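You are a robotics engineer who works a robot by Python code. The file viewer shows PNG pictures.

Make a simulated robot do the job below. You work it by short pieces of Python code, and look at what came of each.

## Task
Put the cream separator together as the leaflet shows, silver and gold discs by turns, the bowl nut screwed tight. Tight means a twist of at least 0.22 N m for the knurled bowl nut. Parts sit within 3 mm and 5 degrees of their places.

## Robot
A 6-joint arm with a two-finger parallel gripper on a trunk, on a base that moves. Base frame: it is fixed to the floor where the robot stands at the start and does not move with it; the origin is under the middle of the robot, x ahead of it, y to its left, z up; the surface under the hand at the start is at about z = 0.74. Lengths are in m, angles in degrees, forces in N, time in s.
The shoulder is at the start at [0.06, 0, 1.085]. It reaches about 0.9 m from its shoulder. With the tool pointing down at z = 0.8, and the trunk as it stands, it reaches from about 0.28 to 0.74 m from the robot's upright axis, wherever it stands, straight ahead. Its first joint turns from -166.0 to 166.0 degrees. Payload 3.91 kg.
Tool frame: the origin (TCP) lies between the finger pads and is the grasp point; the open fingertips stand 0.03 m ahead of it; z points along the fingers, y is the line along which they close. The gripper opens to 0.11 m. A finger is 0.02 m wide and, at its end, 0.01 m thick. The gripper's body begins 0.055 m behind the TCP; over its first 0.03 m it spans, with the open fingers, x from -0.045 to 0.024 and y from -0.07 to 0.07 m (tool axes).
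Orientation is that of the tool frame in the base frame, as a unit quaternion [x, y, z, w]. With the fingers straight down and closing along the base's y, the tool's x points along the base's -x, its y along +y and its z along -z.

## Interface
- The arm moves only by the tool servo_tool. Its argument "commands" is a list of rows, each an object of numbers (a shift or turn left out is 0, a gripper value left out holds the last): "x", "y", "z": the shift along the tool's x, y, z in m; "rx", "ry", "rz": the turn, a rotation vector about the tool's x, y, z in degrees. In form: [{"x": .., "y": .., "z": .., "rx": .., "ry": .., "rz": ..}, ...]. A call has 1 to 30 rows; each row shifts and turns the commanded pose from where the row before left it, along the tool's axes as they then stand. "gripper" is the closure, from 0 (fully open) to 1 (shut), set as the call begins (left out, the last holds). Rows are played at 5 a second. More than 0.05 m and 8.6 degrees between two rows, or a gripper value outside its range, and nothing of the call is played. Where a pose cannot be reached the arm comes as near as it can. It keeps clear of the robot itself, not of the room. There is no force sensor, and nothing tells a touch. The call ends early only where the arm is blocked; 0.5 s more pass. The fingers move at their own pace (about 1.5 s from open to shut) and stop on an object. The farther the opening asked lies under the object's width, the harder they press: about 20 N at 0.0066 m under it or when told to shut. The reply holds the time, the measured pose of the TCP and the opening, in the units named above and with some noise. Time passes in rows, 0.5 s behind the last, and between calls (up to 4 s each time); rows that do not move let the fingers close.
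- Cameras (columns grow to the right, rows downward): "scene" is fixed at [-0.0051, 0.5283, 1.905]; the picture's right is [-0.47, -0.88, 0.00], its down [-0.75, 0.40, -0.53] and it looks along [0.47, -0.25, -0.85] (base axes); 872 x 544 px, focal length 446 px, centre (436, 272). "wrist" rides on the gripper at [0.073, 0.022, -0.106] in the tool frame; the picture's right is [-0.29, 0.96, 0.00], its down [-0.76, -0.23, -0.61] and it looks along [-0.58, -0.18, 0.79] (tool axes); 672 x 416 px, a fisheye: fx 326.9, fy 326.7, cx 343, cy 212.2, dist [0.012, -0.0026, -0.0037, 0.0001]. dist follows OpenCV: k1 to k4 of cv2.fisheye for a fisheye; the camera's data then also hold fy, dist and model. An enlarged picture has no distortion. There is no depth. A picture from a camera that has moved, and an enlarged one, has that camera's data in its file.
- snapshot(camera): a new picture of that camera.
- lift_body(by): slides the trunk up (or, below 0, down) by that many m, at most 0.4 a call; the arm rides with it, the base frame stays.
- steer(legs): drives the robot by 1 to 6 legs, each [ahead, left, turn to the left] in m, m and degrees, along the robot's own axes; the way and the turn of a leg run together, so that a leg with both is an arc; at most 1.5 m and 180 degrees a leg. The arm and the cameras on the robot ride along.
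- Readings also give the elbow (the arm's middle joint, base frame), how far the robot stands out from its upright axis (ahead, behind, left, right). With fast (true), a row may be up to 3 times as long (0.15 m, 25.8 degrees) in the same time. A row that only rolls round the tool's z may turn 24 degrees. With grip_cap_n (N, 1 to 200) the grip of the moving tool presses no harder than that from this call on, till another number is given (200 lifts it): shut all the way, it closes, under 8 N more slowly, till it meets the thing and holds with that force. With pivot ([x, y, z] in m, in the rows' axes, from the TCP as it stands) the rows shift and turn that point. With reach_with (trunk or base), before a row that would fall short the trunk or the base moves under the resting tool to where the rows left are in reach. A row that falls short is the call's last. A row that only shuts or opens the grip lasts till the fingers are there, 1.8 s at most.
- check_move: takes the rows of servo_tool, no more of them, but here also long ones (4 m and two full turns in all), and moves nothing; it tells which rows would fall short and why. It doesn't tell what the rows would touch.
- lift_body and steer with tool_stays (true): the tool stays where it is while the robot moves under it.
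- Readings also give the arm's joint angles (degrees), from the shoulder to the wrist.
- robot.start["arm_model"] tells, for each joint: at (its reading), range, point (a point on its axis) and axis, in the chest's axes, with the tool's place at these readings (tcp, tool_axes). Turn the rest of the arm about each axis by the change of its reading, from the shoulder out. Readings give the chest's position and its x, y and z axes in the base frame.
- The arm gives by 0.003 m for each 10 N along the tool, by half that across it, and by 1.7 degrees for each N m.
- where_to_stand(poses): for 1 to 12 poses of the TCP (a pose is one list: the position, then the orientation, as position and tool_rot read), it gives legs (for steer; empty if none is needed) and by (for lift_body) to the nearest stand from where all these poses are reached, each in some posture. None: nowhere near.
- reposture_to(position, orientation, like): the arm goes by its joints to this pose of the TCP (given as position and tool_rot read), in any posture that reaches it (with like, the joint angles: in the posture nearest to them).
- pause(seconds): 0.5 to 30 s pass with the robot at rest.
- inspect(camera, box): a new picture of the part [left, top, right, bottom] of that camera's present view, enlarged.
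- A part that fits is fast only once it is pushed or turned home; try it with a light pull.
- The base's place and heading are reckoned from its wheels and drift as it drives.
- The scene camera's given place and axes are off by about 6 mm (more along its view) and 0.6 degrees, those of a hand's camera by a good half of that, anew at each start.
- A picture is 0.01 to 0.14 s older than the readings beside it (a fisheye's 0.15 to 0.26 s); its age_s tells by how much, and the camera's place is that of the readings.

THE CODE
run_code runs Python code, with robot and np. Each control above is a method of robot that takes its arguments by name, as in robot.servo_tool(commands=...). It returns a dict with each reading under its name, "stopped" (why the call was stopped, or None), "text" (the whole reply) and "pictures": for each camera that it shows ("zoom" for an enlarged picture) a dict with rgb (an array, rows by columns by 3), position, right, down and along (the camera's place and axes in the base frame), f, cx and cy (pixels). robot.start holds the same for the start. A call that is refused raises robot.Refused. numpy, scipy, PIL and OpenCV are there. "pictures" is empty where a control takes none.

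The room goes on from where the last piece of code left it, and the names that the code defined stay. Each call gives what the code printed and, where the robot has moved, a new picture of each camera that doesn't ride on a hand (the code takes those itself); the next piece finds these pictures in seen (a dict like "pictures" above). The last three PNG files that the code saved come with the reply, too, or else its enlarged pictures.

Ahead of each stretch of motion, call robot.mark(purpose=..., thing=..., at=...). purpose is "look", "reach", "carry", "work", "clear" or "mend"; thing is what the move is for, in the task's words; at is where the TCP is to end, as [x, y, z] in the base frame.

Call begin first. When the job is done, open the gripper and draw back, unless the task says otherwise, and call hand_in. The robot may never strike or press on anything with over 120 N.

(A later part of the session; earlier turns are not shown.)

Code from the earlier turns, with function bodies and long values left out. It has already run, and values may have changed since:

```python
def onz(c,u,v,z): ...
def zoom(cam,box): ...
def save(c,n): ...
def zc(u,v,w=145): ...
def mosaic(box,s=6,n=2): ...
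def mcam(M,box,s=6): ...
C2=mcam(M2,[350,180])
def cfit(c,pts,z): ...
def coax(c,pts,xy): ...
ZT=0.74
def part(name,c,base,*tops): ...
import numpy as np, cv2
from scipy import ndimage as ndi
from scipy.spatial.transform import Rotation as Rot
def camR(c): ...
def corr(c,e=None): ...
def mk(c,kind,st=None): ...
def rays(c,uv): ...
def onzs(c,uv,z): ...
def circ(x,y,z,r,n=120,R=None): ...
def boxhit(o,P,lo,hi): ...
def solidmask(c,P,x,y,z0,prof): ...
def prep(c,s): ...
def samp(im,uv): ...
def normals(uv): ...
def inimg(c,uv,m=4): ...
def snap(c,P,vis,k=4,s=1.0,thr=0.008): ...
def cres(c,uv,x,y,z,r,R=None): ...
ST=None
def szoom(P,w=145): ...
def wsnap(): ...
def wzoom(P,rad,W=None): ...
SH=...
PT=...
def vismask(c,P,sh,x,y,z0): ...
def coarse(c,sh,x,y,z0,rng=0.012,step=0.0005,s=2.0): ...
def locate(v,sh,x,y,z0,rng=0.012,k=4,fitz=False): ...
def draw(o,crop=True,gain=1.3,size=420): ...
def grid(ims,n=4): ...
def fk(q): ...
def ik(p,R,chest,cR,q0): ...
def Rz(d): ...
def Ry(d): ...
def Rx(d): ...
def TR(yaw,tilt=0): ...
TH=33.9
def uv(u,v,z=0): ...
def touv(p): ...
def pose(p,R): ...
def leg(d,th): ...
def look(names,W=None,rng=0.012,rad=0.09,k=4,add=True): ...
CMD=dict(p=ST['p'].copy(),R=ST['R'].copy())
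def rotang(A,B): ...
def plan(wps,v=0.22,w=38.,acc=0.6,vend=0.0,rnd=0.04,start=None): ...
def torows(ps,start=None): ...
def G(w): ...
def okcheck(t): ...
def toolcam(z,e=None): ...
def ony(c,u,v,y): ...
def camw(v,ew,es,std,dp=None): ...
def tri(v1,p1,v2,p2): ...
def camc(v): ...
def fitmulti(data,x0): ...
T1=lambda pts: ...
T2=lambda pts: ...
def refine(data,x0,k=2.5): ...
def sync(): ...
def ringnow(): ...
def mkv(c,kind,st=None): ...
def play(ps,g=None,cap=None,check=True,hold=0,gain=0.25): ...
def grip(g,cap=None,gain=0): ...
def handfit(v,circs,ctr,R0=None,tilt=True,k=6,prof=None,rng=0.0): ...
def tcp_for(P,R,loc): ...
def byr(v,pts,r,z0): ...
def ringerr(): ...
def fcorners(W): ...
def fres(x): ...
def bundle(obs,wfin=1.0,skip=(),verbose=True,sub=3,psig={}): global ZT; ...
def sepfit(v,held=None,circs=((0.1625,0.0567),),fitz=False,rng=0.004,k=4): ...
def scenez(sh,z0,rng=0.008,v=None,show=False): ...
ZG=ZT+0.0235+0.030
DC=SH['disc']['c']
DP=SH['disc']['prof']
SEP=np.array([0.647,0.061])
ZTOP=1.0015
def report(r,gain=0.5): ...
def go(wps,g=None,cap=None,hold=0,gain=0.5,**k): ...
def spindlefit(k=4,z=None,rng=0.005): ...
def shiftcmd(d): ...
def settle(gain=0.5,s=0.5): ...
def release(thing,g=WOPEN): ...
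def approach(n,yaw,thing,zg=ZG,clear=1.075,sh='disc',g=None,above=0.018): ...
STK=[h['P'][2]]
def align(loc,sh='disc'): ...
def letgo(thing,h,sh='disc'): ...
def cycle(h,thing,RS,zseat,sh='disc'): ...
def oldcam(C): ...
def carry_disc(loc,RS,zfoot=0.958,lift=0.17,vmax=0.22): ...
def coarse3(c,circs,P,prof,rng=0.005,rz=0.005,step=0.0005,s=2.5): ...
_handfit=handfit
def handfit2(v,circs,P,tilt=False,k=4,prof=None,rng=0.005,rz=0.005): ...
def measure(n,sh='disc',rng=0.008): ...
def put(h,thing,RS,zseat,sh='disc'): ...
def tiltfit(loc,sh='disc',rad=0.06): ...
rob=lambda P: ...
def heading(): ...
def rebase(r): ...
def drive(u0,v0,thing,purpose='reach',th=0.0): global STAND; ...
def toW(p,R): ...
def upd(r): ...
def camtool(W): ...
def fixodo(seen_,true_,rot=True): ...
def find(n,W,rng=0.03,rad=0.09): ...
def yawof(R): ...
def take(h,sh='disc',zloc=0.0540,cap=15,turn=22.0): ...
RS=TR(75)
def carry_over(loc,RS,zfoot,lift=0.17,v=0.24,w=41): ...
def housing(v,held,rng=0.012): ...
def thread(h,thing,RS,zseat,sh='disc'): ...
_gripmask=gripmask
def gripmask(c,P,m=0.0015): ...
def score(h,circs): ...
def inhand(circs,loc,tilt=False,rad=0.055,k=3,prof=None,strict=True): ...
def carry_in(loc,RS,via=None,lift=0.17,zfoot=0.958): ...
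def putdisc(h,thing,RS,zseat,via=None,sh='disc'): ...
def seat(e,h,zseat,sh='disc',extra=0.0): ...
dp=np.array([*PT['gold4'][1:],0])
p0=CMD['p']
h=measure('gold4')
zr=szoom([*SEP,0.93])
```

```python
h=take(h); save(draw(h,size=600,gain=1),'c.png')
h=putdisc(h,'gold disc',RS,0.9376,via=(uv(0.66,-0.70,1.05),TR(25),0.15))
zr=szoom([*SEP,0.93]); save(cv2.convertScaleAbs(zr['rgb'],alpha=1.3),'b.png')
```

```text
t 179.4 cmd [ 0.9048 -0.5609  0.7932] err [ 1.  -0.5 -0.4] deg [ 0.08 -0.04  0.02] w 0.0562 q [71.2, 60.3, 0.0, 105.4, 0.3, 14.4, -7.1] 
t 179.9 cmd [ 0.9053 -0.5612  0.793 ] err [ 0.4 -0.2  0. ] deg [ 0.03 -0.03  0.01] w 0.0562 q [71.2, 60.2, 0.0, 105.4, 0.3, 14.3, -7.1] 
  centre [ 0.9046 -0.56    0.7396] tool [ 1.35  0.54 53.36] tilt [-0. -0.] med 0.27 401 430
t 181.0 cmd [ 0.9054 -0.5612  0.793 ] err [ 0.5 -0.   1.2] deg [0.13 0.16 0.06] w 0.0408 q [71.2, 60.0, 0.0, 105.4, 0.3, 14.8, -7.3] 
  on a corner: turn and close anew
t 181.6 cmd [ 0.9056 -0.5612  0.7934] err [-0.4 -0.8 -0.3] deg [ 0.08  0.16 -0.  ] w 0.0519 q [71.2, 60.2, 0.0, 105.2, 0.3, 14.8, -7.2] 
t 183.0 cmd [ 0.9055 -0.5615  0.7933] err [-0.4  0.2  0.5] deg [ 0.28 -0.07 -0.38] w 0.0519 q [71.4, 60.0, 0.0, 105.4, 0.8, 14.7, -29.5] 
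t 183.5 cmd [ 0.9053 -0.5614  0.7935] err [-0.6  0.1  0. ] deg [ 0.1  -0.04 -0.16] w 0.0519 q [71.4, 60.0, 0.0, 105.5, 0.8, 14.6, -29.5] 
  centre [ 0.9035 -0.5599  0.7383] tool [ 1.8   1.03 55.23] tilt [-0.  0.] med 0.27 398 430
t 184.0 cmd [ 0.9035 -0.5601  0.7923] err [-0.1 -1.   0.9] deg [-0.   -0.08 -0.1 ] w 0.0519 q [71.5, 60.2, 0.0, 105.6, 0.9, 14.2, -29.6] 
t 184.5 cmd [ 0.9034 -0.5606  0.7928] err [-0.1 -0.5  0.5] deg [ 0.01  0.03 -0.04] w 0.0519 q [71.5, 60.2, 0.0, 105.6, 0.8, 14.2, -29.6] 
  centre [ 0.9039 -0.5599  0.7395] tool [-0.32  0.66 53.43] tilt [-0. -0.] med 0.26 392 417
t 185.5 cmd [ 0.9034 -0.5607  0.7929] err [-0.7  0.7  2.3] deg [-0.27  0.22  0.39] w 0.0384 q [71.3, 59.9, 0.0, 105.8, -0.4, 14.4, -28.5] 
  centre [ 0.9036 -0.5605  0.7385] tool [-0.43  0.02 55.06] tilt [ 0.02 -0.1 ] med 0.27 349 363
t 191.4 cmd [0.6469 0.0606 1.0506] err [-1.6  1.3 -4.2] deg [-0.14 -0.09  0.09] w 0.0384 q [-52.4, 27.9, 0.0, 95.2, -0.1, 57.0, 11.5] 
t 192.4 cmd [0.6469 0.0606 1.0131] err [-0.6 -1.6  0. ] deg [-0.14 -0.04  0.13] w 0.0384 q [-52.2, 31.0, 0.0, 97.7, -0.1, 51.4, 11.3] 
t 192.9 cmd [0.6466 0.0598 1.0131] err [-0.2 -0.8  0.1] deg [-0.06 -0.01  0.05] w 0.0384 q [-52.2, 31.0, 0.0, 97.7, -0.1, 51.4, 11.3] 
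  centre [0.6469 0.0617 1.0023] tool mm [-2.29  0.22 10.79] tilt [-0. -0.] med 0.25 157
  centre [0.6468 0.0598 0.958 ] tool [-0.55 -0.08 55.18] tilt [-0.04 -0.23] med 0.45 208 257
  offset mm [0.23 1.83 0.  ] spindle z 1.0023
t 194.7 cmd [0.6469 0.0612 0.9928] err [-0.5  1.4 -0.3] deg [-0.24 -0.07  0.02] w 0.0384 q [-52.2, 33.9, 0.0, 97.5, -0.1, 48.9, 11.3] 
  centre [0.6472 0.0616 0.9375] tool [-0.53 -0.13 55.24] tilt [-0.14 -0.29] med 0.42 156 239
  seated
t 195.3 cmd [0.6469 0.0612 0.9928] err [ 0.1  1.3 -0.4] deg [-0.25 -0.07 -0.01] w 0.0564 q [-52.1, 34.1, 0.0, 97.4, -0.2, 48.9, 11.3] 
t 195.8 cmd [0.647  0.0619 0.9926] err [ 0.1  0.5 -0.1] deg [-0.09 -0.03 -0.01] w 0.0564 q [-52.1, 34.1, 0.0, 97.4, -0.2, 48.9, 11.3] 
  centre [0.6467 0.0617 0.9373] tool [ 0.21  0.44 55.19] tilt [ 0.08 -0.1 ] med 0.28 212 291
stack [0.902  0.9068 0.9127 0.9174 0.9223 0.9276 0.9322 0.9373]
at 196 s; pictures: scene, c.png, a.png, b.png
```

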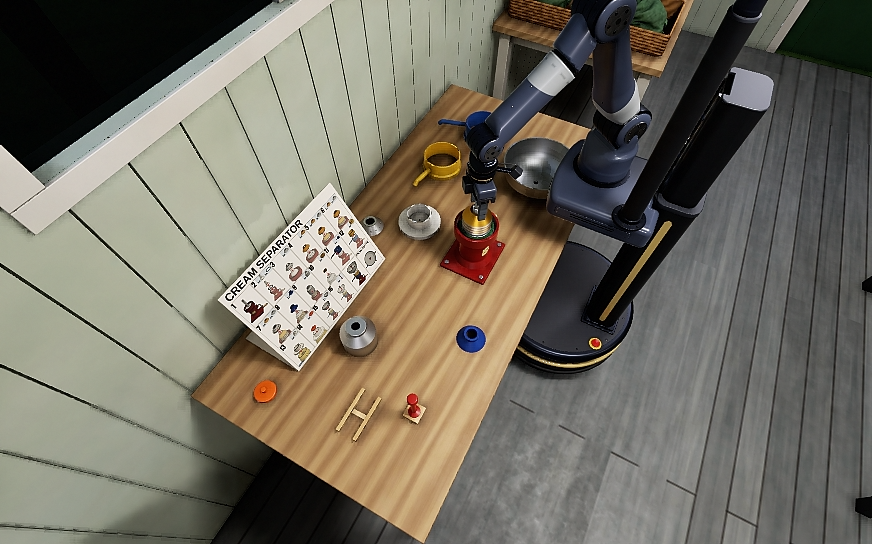

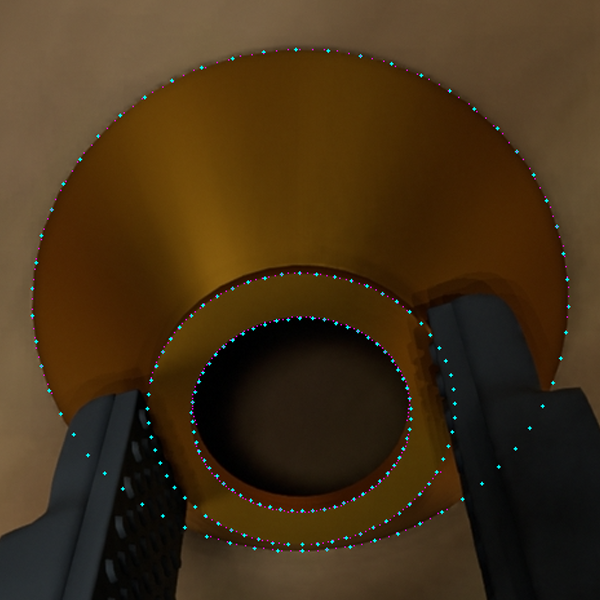

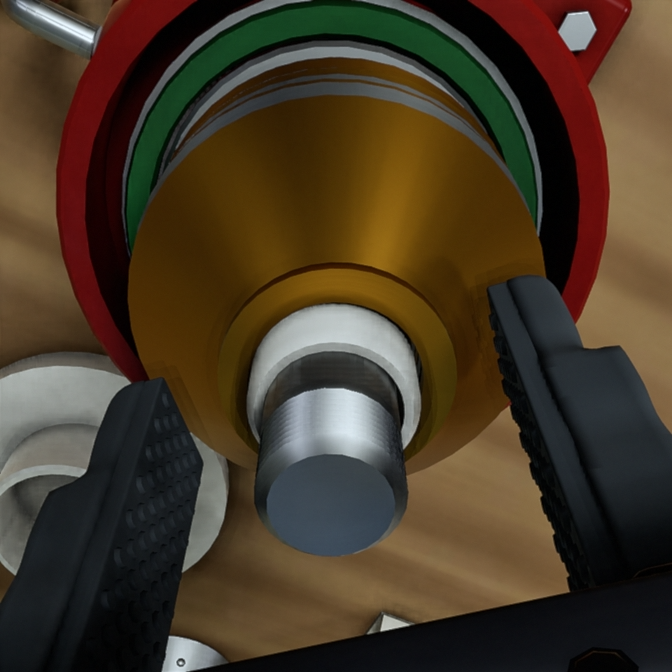

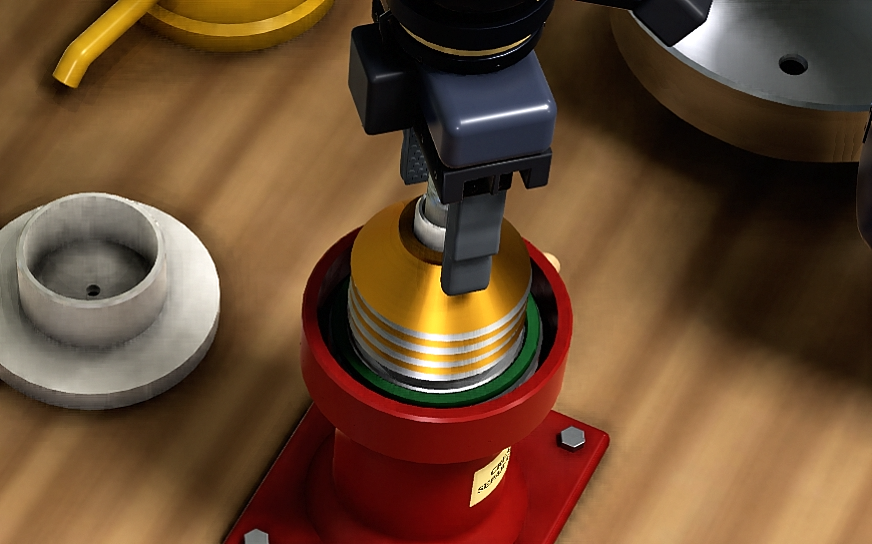

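```python
ch=uv(0.215,-0.35,1.124)
for n,p,yaw in(('silverD',[*PT['silverD'][1:],0.794],TH+90),('silverD',[*PT['silverD'][1:],1.0],TH+90),('hood',[*PT['hood'][1:],0.8],TH+45),('blue',[*PT['blue'][1:],0.794],TH+60),('sep',[*SEP,0.99],TH+20),('sep',[*SEP,1.16],TH+20)):
    print(n,*ik(p,TR(yaw),ch,Rz(TH),[0,30,0,80,0,70,0]))
robot.mark(purpose='clear',thing='gold disc',at=[*SEP,1.08])
go([([*SEP,1.08],TR(90))])
drive(0.215,-0.358,'silver disc')
W=wsnap(); save(W,'w.png')
```

```text
silverD [ -7.8841  86.7039   0.      29.7072  -0.0321  63.6078 -82.1016] 6.451365349655394e-14
silverD [ -7.8942  67.1537   0.      32.9405  -0.0292  79.9247 -82.1007] 2.5621553879409165e-13
hood [-44.8209  83.0261   0.      36.8928  -0.0145  60.1163  -0.1719] 1.2747254988950168e-13
blue [-58.8044  59.8889   0.     106.8992  -0.0186  13.25    -1.1774] 4.2388268182672456e-13
sep [ -7.7845  21.9239   0.     118.5173  -0.0452  39.5776 -12.1806] 1.0397685815694832e-13
sep [ -7.8026   2.4157   0.     104.0935  -0.03    73.5097 -12.1888] 1.1312106316895397e-13
t 197.3 cmd [0.647 0.061 1.08 ] err [-1.8 -0.7  0.3] deg [ 0.23 -0.01  0.02] w 0.0564 q [-52.2, 24.3, 0.0, 93.5, 0.0, 62.0, -3.5] 
leg [-0.04576155330876313, 0.27552851919998755, 0.0]
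t 199.5 cmd [0.4404 0.2759 1.0806] err [-0.5  0.4 -0.4] deg [-0.05  0.07  0.03] w 0.0564 q [-52.2, 24.3, 0.0, 93.5, 0.0, 62.0, -3.5] 
base [ 0.2147 -0.3415] 34.77185388761296 1.1239
t 200.0 cmd [0.4402 0.2761 1.0804] err [-0.2  0.3 -0.2] deg [-0.01  0.03  0.02] w 0.0564 q [-52.2, 24.3, 0.0, 93.5, 0.0, 62.0, -3.5]
at 200 s; pictures: scene, w.png
```

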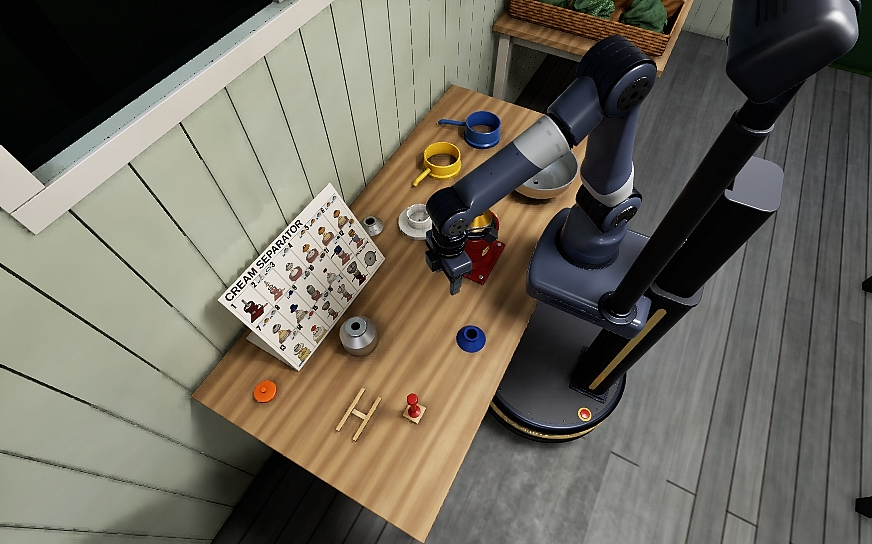

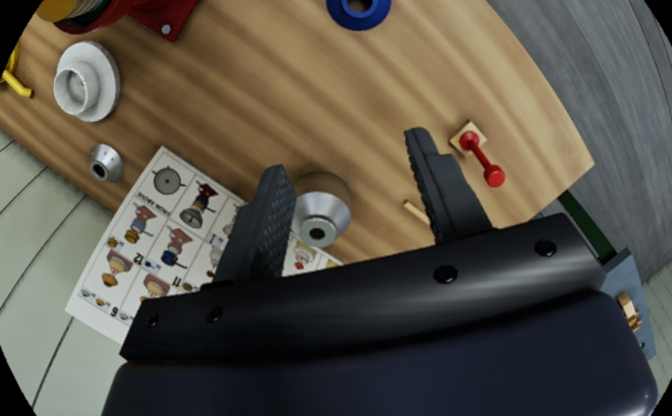

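```python
def find(n,W,rng=0.02,rad=0.09):
    s,x,y=PT[n]; v=wzoom([x,y,ZT+np.mean([c[0] for c in SH[s]['c']])],rad,W); c=corr(v); x,y=coarse(c,SH[s],x,y,ZT,rng=rng,step=0.001,s=3.0)
    o=locate(v,s,x,y,ZT,rng=0.003,k=4); print(n,np.round([o['x'],o['y']],4),'d',np.round([(o['x']-PT[n][1])*1e3,(o['y']-PT[n][2])*1e3],1),round(o['med'],2),o['n']); return o
nm=('blue','hood','silverD'); a=[find(n,W) for n in nm]
save(grid([draw(o) for o in a],3),'a.png')
fixodo([[o['x'],o['y']] for o in a],[PT[n][1:] for n in nm])
W=wsnap(); LZ=mkv(zoom('wrist',[130,138,226,234]),'wrist',dict(ST)); save(LZ,'b.png')
CZ=mkv(zoom('wrist',[38,32,138,132]),'wrist',dict(ST)); PZ=mkv(zoom('wrist',[438,112,518,192]),'wrist',dict(ST)); save(np.hstack([CZ['rgb'],PZ['rgb']]),'c.png')
```

```text
blue [0.4043 0.2132] d [-2.9  3.8] 0.25 334
hood [0.5437 0.489 ] d [-3.9  4.9] 0.01 105
silverD [0.9061 0.301 ] d [-1.7  5.9] 0.29 304
odo fix: turn -0.23 shift at hand mm [ 2.6 -4.2  0. ] left [[-0.0006, -0.0002], [-0.0004, 0.0004], [0.001, -0.0001]]
at 200 s; pictures: a.png, b.png, c.png
```

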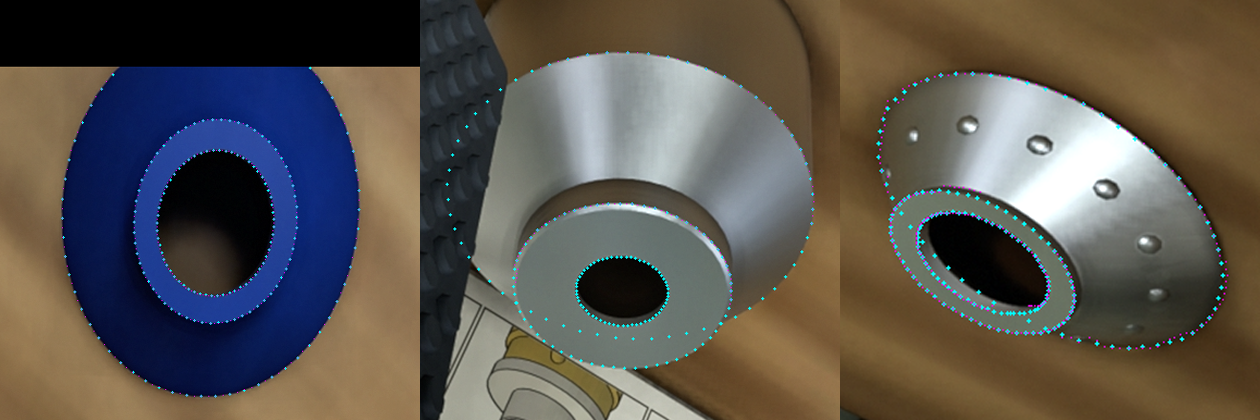

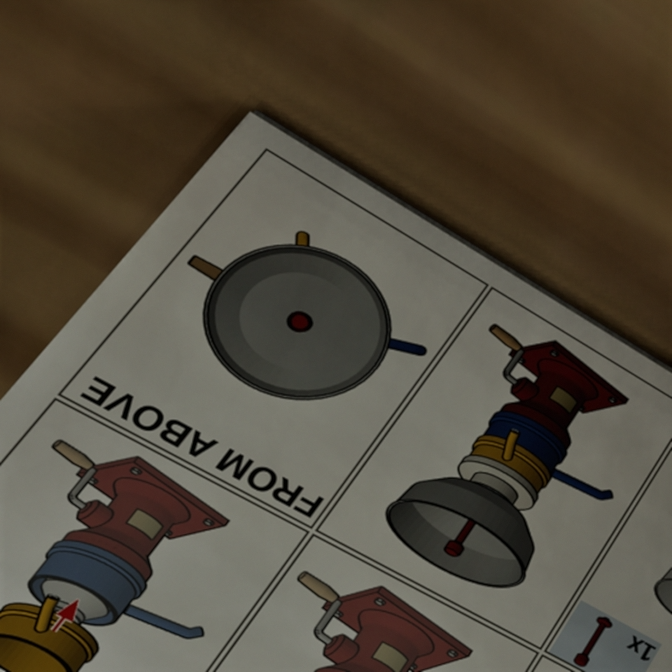

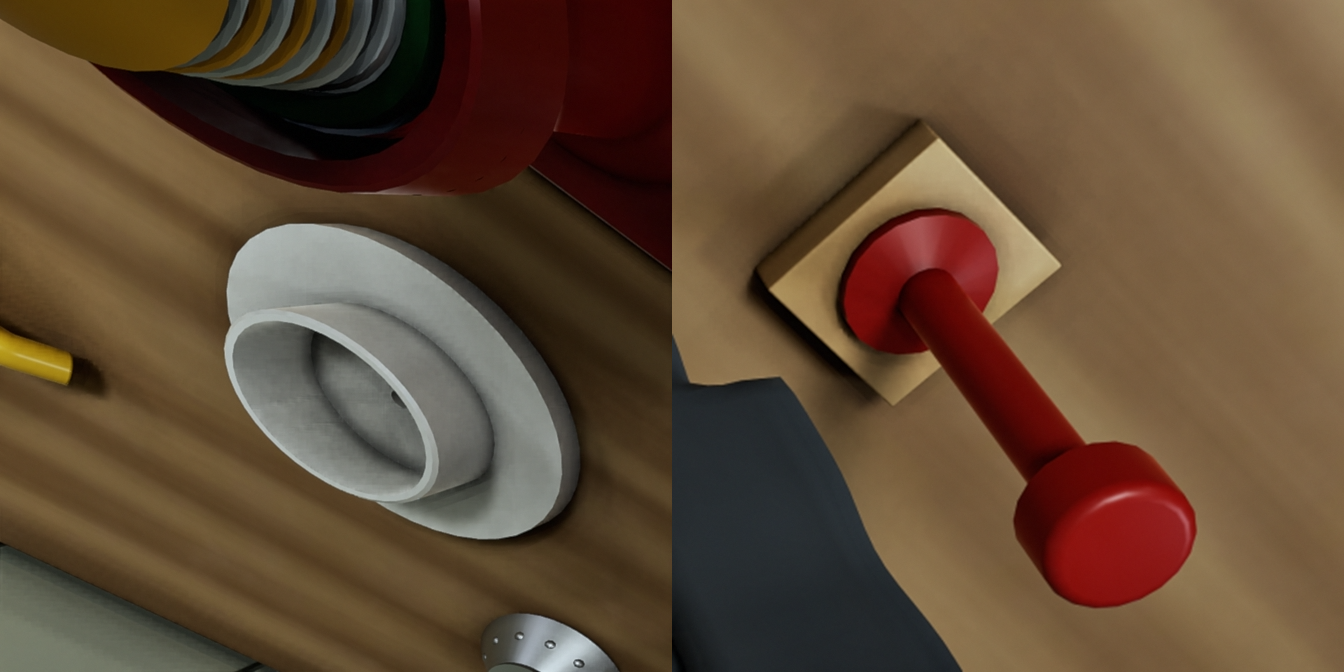

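```python
# panel corners in LZ: top-left, top-right, bottom-right, bottom-left (as read)
src=np.float32([[312,527],[59,396],[266,150],[487,286]])
Hh=cv2.getPerspectiveTransform(src,np.float32([[0,0],[800,0],[800,1000],[0,1000]]))
im=cv2.warpPerspective(cv2.convertScaleAbs(LZ['rgb'],alpha=2.0),Hh,(800,1000),flags=cv2.INTER_CUBIC); save(im,'a.png')
g=im.astype(int); 
dark=(g.sum(2)<450).astype('u1'); lab,nl=ndi.label(dark); m=ndi.binary_fill_holes(lab==lab[555,395])
body=ndi.binary_opening(m,np.ones((3,3)),iterations=30)
cnt=max(cv2.findContours(ndi.binary_opening(m,cv2.getStructuringElement(cv2.MORPH_ELLIPSE,(121,121))).astype('u1'),cv2.RETR_EXTERNAL,cv2.CHAIN_APPROX_NONE)[0],key=len); el=cv2.fitEllipse(cnt); print(el)
x0,y0=el[0]; pts=cnt[:,0]; ax,ay=np.ptp(pts[:,0])/2,np.ptp(pts[:,1])/2; print(ax,ay)
yy,xx=np.nonzero(m); X=(xx-x0)/ax;Y=-(yy-y0)/ay; rr=np.hypot(X,Y); an=np.degrees(np.arctan2(Y,X))
for lo,hi in((-20,20),(-80,-40),(-175,-140)):
    k=(rr>1.04)&(an>lo)&(an<hi); print(an[k].mean(),rr[k].max(),k.sum())
c=corr(LZ); print('leaflet corner',touv(onz(c,252,112,ZT)))
Wc=corr(W); 
P=tri(W,(66,311),mkv(robot.start['pictures']['scene'],'scene'),(331.5,182.5)); print('leaflet top',touv(P),P[2])
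cz=oldcam(C2); bl=np.array([onz(cz,*p,0.752) for p in [(580,489),(785,580),(895,387)]]); d=bl[2]-bl[1]; print('plate',np.degrees(np.arctan2(d[1],d[0])),bl,(bl[0]+bl[2])/2); d=bl[0]-bl[1]; print(np.degrees(np.arctan2(d[1],d[0])))
```

```text
((403.1600646972656, 561.6304931640625), (523.0492553710938, 550.0626220703125), 89.34516906738281)
276.5 262.0
-0.06375441859788439 1.3202399434344108 3328
-60.137270557157294 1.1804120135913476 1450
-160.01030510350134 1.4221815019940078 4039
leaflet corner [ 0.8102 -0.171 ]
leaflet top [ 0.9481 -0.1721] 1.0085544275700913
plate -56.44786434229246 [[ 0.6605  0.1475  0.752 ]
 [ 0.5635  0.0831  0.752 ]
 [ 0.6386 -0.0301  0.752 ]] [0.6495 0.0587 0.752 ]
33.55561289394488
at 200 s; pictures: a.png
```

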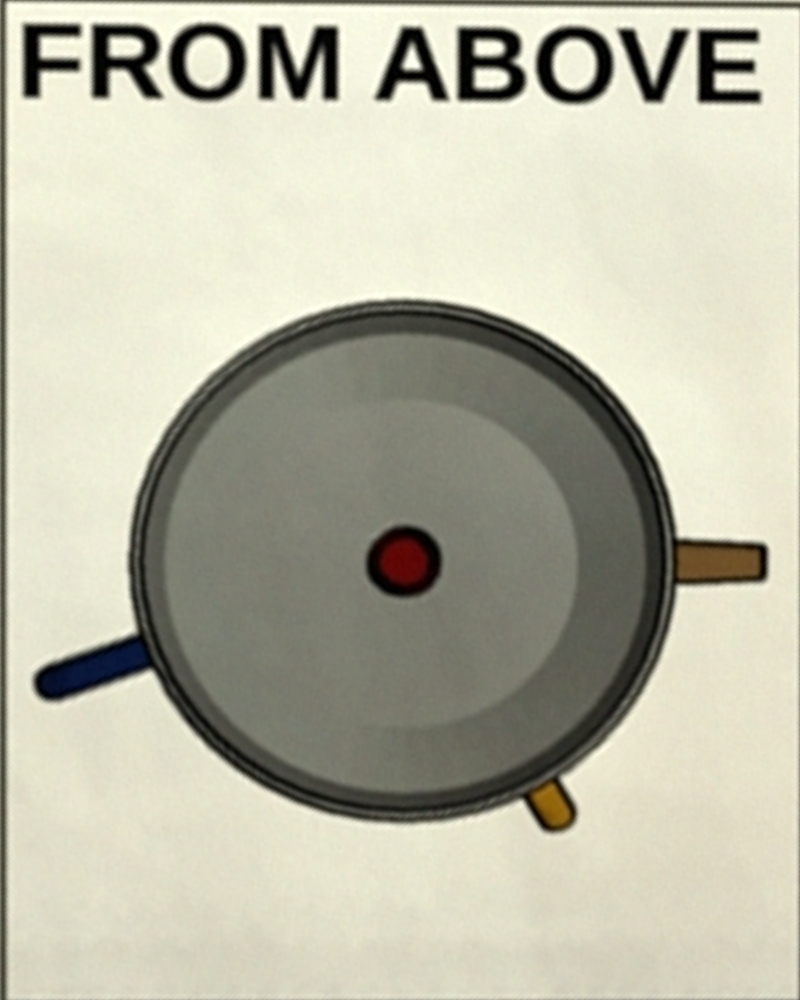

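```python
CRANK=-56.4
dp=np.array([*PT['silverD'][1:],0]); robot.mark(purpose='reach',thing='silver disc',at=(dp+[0,0,ZG]).tolist())
go([(uv(0.76,-0.275,1.04),TR(TH+90),0.1),(dp+[0,0,ZG+0.13],None,0.08),(dp+[0,0,ZG+0.018],None)]); settle()
h=measure('silverD'); save(draw(h,size=600,gain=1),'c.png')
W=wsnap(); save(W,'w.png')
zr=szoom(dp+[0,0,0.88],200); save(cv2.convertScaleAbs(zr['rgb'],alpha=1.3),'b.png')
```

```text
t 204.6 cmd [0.9078 0.295  0.8112] err [-1.5 -0.4 -2.2] deg [ 0.04  0.18 -0.1 ] w 0.0564 q [-6.8, 84.3, 0.0, 31.7, 0.2, 63.9, -82.6] 
t 205.1 cmd [0.9071 0.2949 0.8101] err [-0.7 -0.1 -1. ] deg [ 0.02  0.07 -0.04] w 0.0564 q [-6.8, 84.3, 0.0, 31.7, 0.2, 63.9, -82.6] 
  centre [0.907  0.2952 0.7394] tool mm [-0.08 -0.49 70.13] tilt [-0.  0.] med 0.28 437
at 205 s; pictures: scene, c.png, w.png, b.png
```

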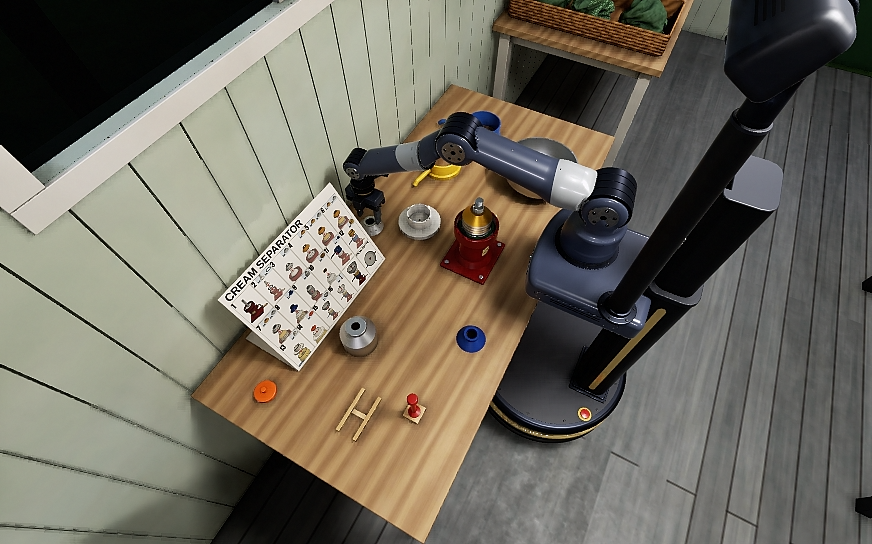

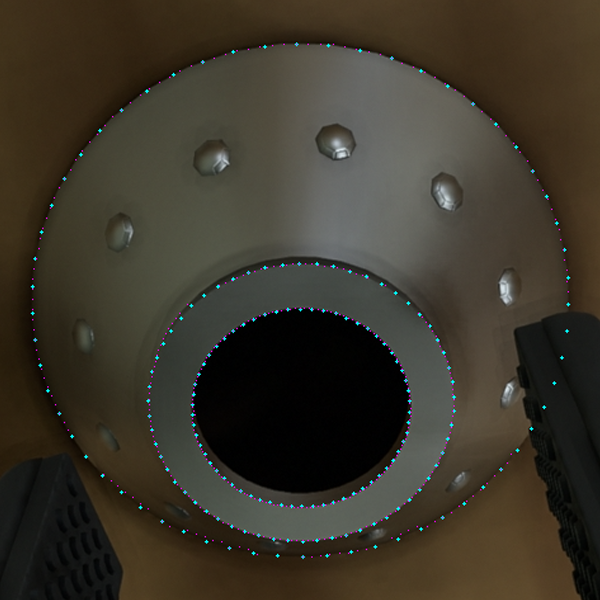

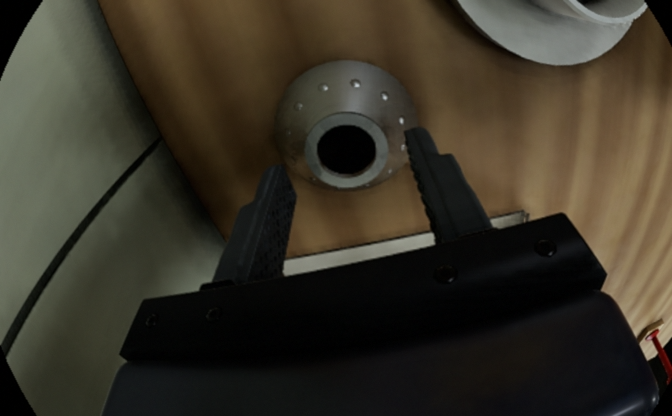

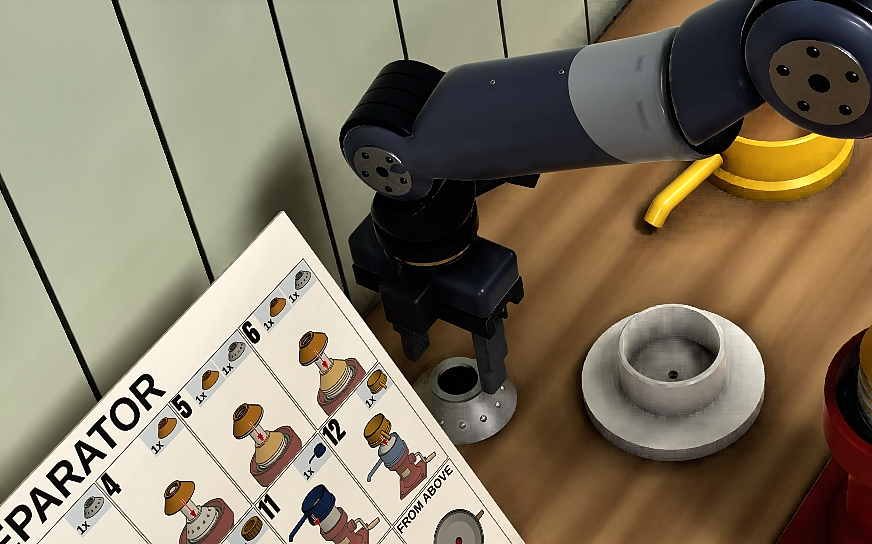

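```python
h=take(h,turn=-22); save(draw(h,size=600,gain=1),'c.png')
RS=TR(90)
h=putdisc(h,'silver disc',RS,0.9426)
SH['blue']['prof']=[(0,0.0413),(0.024,0.021),(0.0347,0.021)]
h=approach('blue',TH+58,'top disc',zg=ZT+0.0255+0.03,sh='blue',above=0.022); save(draw(h,size=600,gain=1.3),'c.png')
zr=szoom([*SEP,0.93]); save(cv2.convertScaleAbs(zr['rgb'],alpha=1.3),'b.png')
```

```text
t 206.0 cmd [0.907  0.2952 0.7934] err [ 0.3 -0.6  0.1] deg [ 0.06  0.16 -0.03] w 0.0564 q [-6.8, 86.5, 0.0, 29.9, 0.2, 63.6, -82.6] 
t 206.5 cmd [0.9071 0.2949 0.7935] err [ 0.1 -0.2  0.3] deg [ 0.04  0.04 -0.01] w 0.0564 q [-6.8, 86.5, 0.0, 30.0, 0.2, 63.5, -82.6] 
  centre [0.907  0.2943 0.7389] tool [ 0.47  0.37 54.71] tilt [-0. -0.] med 0.29 375 421
t 207.7 cmd [0.9071 0.2948 0.7936] err [0.8 1.2 0.4] deg [-0.37 -0.24  0.06] w 0.0383 q [-7.0, 86.5, 0.0, 29.9, -0.4, 63.6, -82.1] 
  centre [0.9053 0.2981 0.7387] tool [-3.71 -0.01 54.97] tilt [0.28 0.21] med 0.28 313 346
t 211.2 cmd [0.647  0.0573 1.0505] err [ 0.7 -0.4  0.2] deg [ 0.15 -0.15  0.17] w 0.0383 q [-5.6, 12.5, 0.0, 115.5, -0.1, 51.8, -49.9] 
t 213.0 cmd [0.647  0.0573 1.013 ] err [ 0.2  1.1 -0.2] deg [ 0.16 -0.18  0.21] w 0.0383 q [-5.8, 18.0, 0.0, 117.9, -0.1, 43.9, -49.8] 
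t 213.5 cmd [0.6471 0.0578 1.0129] err [ 0.   0.5 -0.1] deg [ 0.06 -0.08  0.09] w 0.0383 q [-5.8, 18.0, 0.0, 117.9, -0.1, 43.9, -49.8] 
  centre [0.6468 0.0603 1.0023] tool mm [-2.15  0.28 10.5 ] tilt [-0. -0.] med 0.24 147
  centre [0.6472 0.0619 0.9578] tool [-3.66  0.01 55.01] tilt [ 0.49 -0.26] med 0.31 229 252
  offset mm [-0.27 -1.4   0.  ] spindle z 1.0023
t 215.1 cmd [0.647  0.0567 0.9976] err [ 0.1 -0.6 -0.3] deg [-0.01 -0.01 -0.03] w 0.0383 q [-5.4, 20.3, 0.0, 118.8, 0.0, 40.7, -50.2] 
  centre [0.6472 0.0605 0.9427] tool [-3.7  -0.04 54.95] tilt [ 0.53 -0.08] med 0.41 140 193
  seated
t 215.9 cmd [0.647  0.0567 0.9976] err [ 0.1 -1.4 -0.7] deg [-0.03 -0.01 -0.03] w 0.0562 q [-5.4, 20.3, 0.0, 119.0, -0.1, 40.6, -50.1] 
t 216.4 cmd [0.6471 0.056  0.9972] err [ 0.1 -0.7 -0.3] deg [-0.01 -0.   -0.01] w 0.0562 q [-5.4, 20.3, 0.0, 118.9, -0.1, 40.6, -50.1] 
  centre [0.6475 0.0601 0.9419] tool [-4.35 -0.23 55.17] tilt [ 0.06 -0.19] med 0.47 264 304
stack [0.902  0.9068 0.9127 0.9174 0.9223 0.9276 0.9322 0.9373 0.9419]
t 219.7 cmd [0.4072 0.2094 0.8172] err [-2.6  2.  -1. ] deg [-0.15  0.03 -0.54] w 0.0562 q [-57.9, 55.8, 0.0, 108.4, 0.1, 15.9, 1.0] 
t 220.2 cmd [0.4059 0.2103 0.8167] err [-1.1  0.5 -0.8] deg [-0.05  0.01 -0.22] w 0.0562 q [-57.9, 55.9, 0.0, 108.5, 0.1, 15.7, 1.0] 
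  centre [0.4068 0.2086 0.7393] tool mm [ 1.83 -1.42 76.93] tilt [ 0. -0.] med 0.26 449
at 220 s; pictures: scene, a.png, c.png, b.png
```

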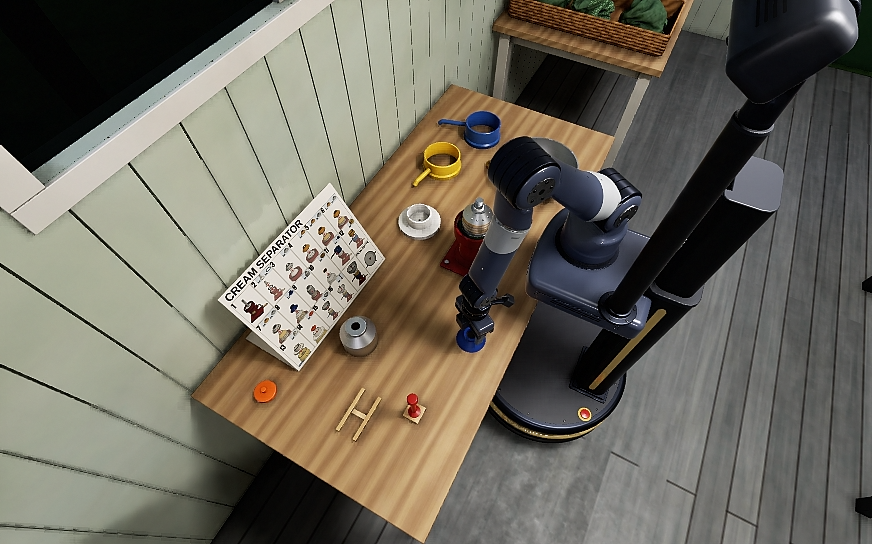

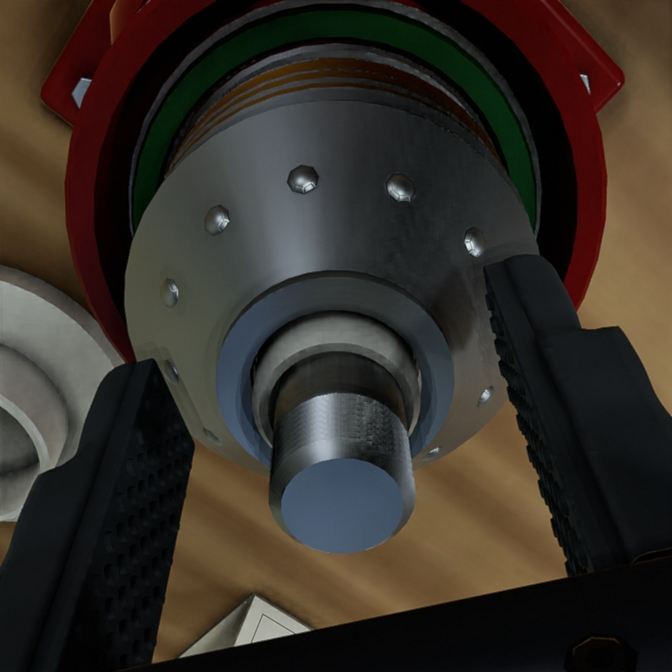

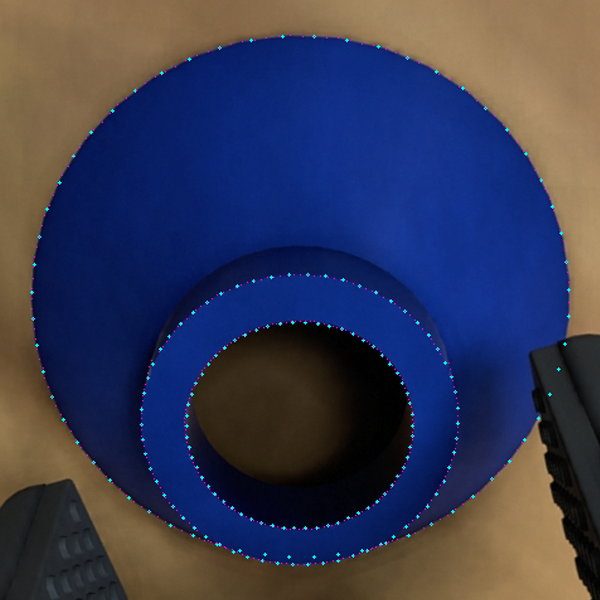

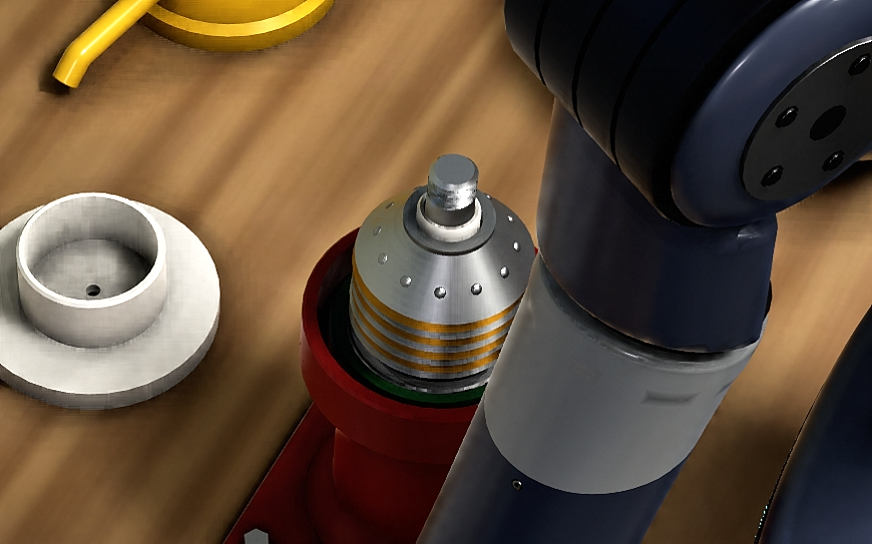

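```python
h=take(h,sh='blue',zloc=0.0555,turn=-22); save(draw(h,size=600,gain=1.3),'c.png')
h=putdisc(h,'top disc',RS,0.9474,sh='blue')
zr=szoom([*SEP,0.95]); save(cv2.convertScaleAbs(zr['rgb'],alpha=1.3),'b.png')
```

```text
t 221.2 cmd [0.4068 0.2086 0.7948] err [-0.3  0.8  0.5] deg [-0.15  0.04 -0.12] w 0.0562 q [-57.6, 59.4, 0.0, 107.7, 0.1, 13.0, 0.7] 
t 221.7 cmd [0.4067 0.209  0.7951] err [-0.2  0.5  0.5] deg [-0.05  0.01 -0.04] w 0.0562 q [-57.6, 59.4, 0.0, 107.7, 0.1, 13.0, 0.7] 
  centre [0.4064 0.2096 0.739 ] tool [-0.55  0.23 56.25] tilt [ 0. -0.] med 0.49 390 413
t 223.0 cmd [0.4066 0.2092 0.7952] err [ 0.1 -0.1  0.5] deg [0.31 0.16 0.35] w 0.0399 q [-57.5, 59.3, 0.0, 108.0, 0.9, 12.4, -0.5] 
  on a corner: turn and close anew
t 223.6 cmd [0.4067 0.2091 0.7954] err [ 0.6  0.  -0.1] deg [0.   0.06 0.15] w 0.0519 q [-57.4, 59.4, 0.0, 107.9, 0.9, 12.5, -0.6] 
t 225.3 cmd [0.4068 0.2092 0.7953] err [-0.9 -0.1  0. ] deg [ 0.07 -0.09 -0.12] w 0.0519 q [-57.7, 59.4, 0.0, 107.9, -0.5, 12.6, 23.4] 
t 225.8 cmd [0.4064 0.2091 0.7954] err [1.4 0.2 0. ] deg [ 0.03 -0.01 -0.02] w 0.0519 q [-57.6, 59.5, 0.0, 107.8, -0.4, 12.6, 23.2] 
  centre [0.4059 0.2102 0.7397] tool [-0.64  1.22 55.66] tilt [0. 0.] med 0.49 368 405
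t 226.7 cmd [0.4068 0.2091 0.7954] err [ 0.9  0.2 -0.1] deg [-0.2  -0.04 -0.02] w 0.041 q [-57.5, 59.4, 0.0, 107.8, -0.3, 12.8, 23.1] 
  centre [0.4073 0.2095 0.7392] tool [-0.41 -0.02 56.1 ] tilt [ 0.03 -0.06] med 0.5 329 365
Traceback (most recent call last):
  File "code74", line 3, in <module>
    h=putdisc(h,'top disc',RS,0.9474,sh='blue')
  File "code67", line 10, in putdisc
    assert 0.036<ST['w']<0.0395 and rotang(h['R'],np.eye(3))<2
           ^^^^^^^^^^^^^^^^^^^^^^^^^^^^^^^^^^^^^^^^^^^^^^^^^^^
AssertionError
at 227 s; pictures: scene, c.png
```

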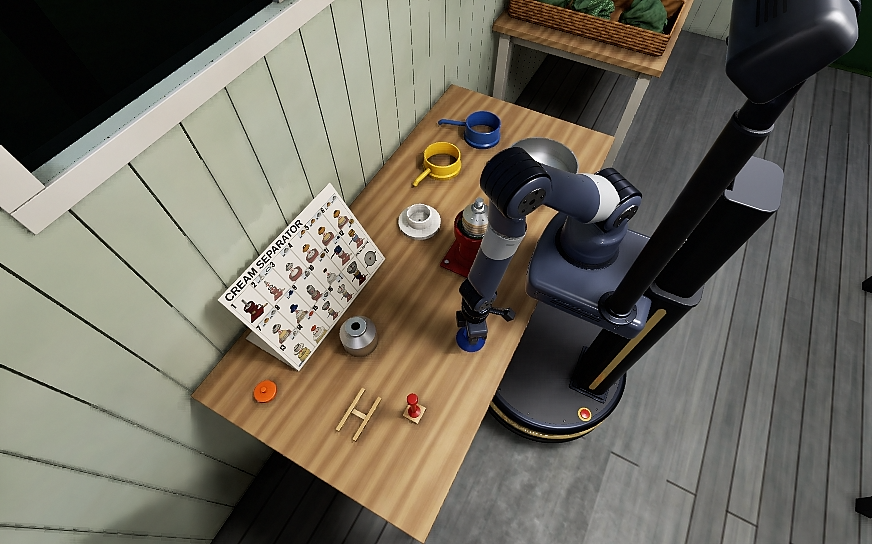

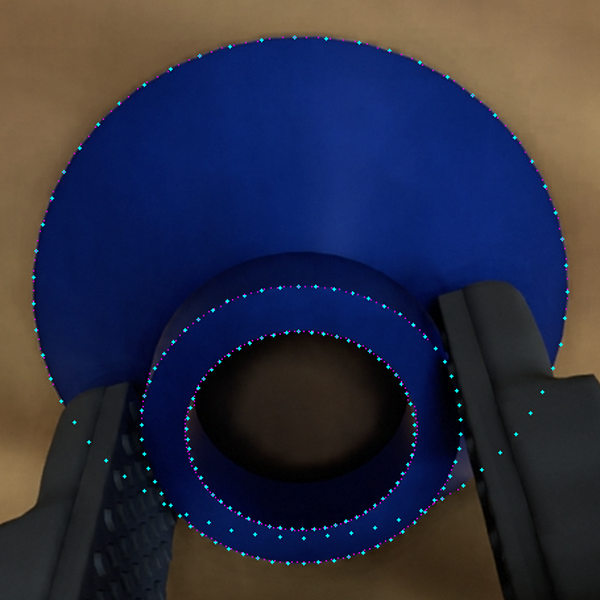

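```python
robot.mark(purpose='carry',thing='top disc',at=[*SEP,0.9474+0.056])
RS=TR(70)
carry_in(h['loc'],RS); settle()
B=SH['blue']; h=inhand(B['c'],h['loc'],k=4,prof=B['prof'],tilt=True); save(draw(h,size=600,gain=1.3),'c.png')
assert rotang(h['R'],np.eye(3))<2
h=thread(h,'top disc',RS,0.9474,'blue')
zr=szoom([*SEP,0.95]); save(cv2.convertScaleAbs(zr['rgb'],alpha=1.3),'b.png')
```

```text
t 230.2 cmd [0.6468 0.0606 1.0516] err [1.7 0.1 0.4] deg [ 0.07  0.01 -0.12] w 0.041 q [-5.8, 12.9, 0.0, 114.6, 0.1, 52.4, -29.5] 
t 230.7 cmd [0.6482 0.0607 1.0519] err [0.4 0.  0.1] deg [ 0.12 -0.01 -0.05] w 0.041 q [-5.8, 12.9, 0.0, 114.6, 0.1, 52.4, -29.5] 
  centre [0.6486 0.0613 0.9959] tool [-0.47 -0.01 56.1 ] tilt [0.24 0.11] med 0.54 266 363
t 231.8 cmd [0.6468 0.0606 1.0141] err [-0.6 -1.7 -1. ] deg [-0.    0.04  0.32] w 0.041 q [-5.9, 18.0, 0.0, 117.6, 0.1, 44.3, -29.9] 
t 232.3 cmd [0.6465 0.0597 1.0136] err [-0.4 -0.8 -0.3] deg [-0.    0.01  0.14] w 0.041 q [-5.9, 18.0, 0.0, 117.6, 0.1, 44.4, -29.9] 
  centre [0.646  0.0605 1.002 ] tool mm [-1.05  0.72 11.41] tilt [-0. -0.] med 0.28 143
  centre [0.6465 0.0597 0.9572] tool [-0.43 -0.02 56.22] tilt [0.05 0.2 ] med 0.5 221 323
  offset mm [-0.55  0.85  0.  ] spindle z 1.002
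t 233.7 cmd [0.646  0.0602 1.0036] err [0.2 0.8 1.7] deg [-0. -0. -0.] w 0.041 q [-6.3, 19.4, 0.0, 117.9, 0.0, 42.7, -29.5] 
  centre [0.6461 0.0606 0.9477] tool [-0.44  0.02 55.88] tilt [0.27 0.13] med 0.63 162 261
  seated
t 234.4 cmd [0.646  0.0602 1.0036] err [0.6 0.7 2.1] deg [-0.06 -0.04  0.  ] w 0.056 q [-6.2, 19.4, 0.0, 117.8, 0.0, 42.8, -29.5] 
t 234.9 cmd [0.6463 0.0605 1.0046] err [0.3 0.3 1. ] deg [ 0.02  0.02 -0.  ] w 0.056 q [-6.2, 19.4, 0.0, 117.8, 0.0, 42.8, -29.6] 
  centre [0.6463 0.0608 0.9462] tool [-0.04  0.16 58.94] tilt [-0.06  0.01] med 0.5 229 316
stack [0.902  0.9068 0.9127 0.9174 0.9223 0.9276 0.9322 0.9373 0.9419 0.9462]
at 235 s; pictures: scene, c.png, a.png, b.png
```

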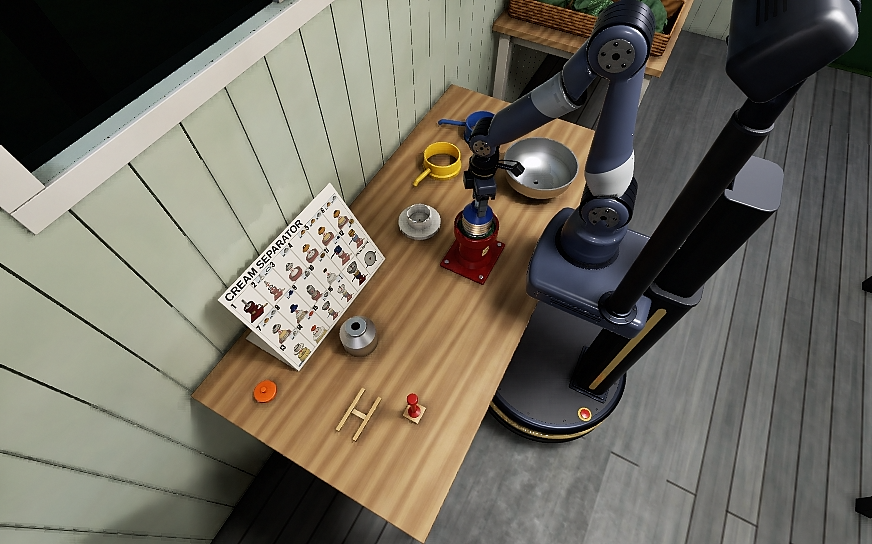

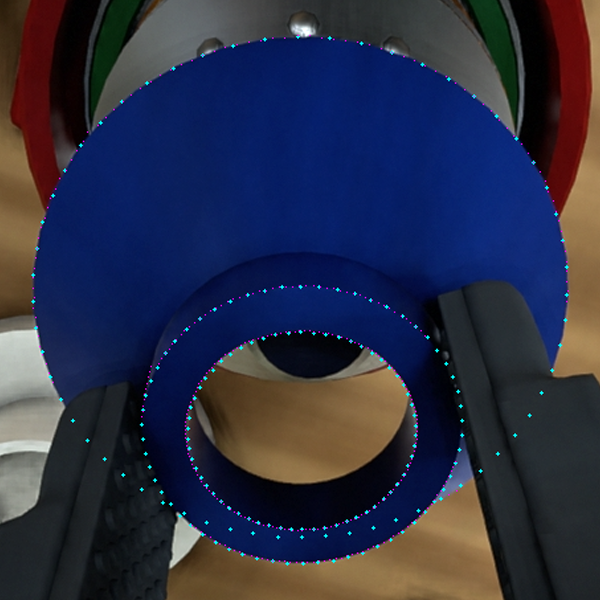

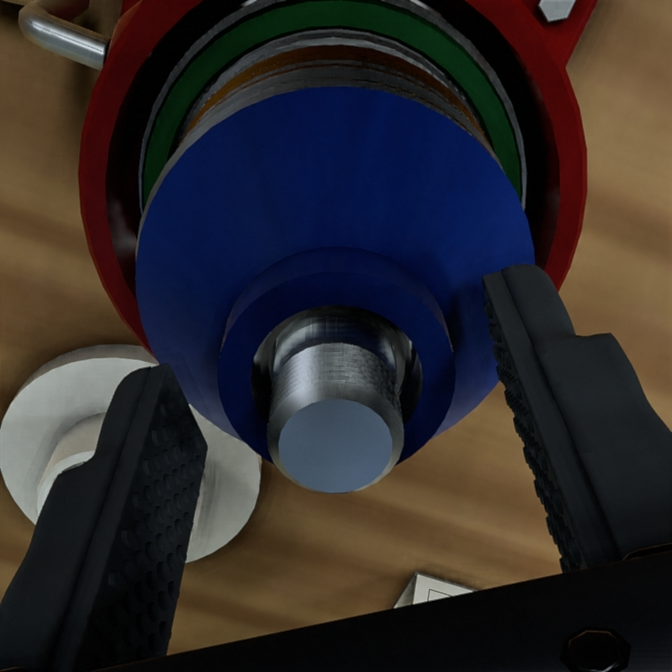

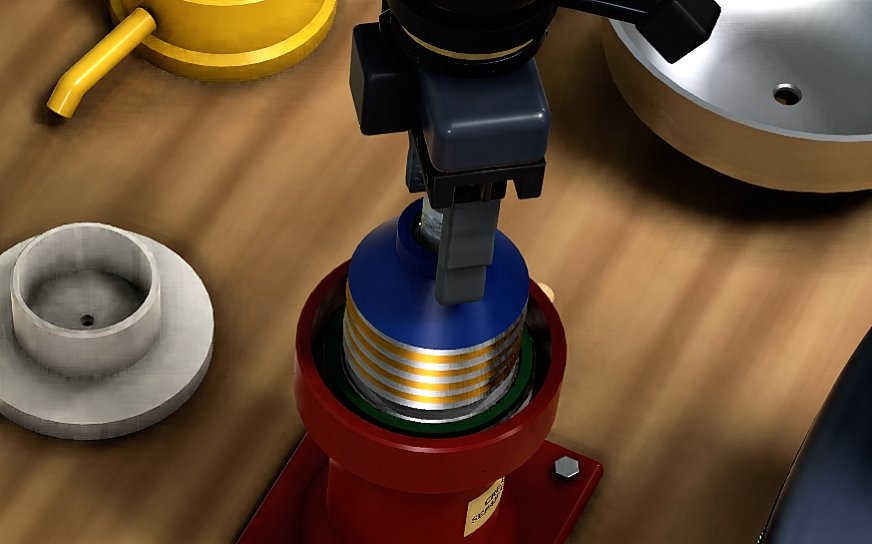

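```python
SH['hood2']=dict(c=[[0.0946,0.01147],[0.0595,0.0485]],prof=[(0,0.0483),(0.0594,0.0483),(0.084,0.028),(0.0944,0.028)])
HD=SH['hood2']; dp=np.array([*PT['hood'][1:],0]); robot.mark(purpose='reach',thing='hood',at=(dp+[0,0,ZT+0.062]).tolist()); p0=CMD['p']
go([([p0[0],p0[1],1.075],None,0.035),(p0*[1,1,0]+[-0.03,0.13,1.07],None,0.08),(dp+[0,0,0.97],TR(70),0.08),(dp+[0,0,ZT+0.105],None)],g=0.0); settle()
v=wzoom(dp+[0,0,ZT+0.07],0.065); h=handfit2(v,HD['c'],dp+[0,0,ZT],prof=HD['prof']); save(draw(h,size=700,gain=1.2),'a.png')
```

```text
t 239.6 cmd [0.5476 0.484  0.8447] err [ 1.1  0.1 -2.3] deg [-0.03  0.24 -0.22] w 0.1097 q [-43.6, 77.4, 0.0, 40.7, 0.3, 61.8, 8.2] 
t 240.1 cmd [0.5482 0.4841 0.8435] err [ 0.5  0.1 -1.2] deg [-0.01  0.1  -0.08] w 0.1097 q [-43.6, 77.4, 0.0, 40.7, 0.3, 61.8, 8.2] 
  centre [0.5466 0.4837 0.7406] tool mm [  0.86   1.21 102.35] tilt [-0. -0.] med 0.3 278
at 240 s; pictures: scene, a.png
```

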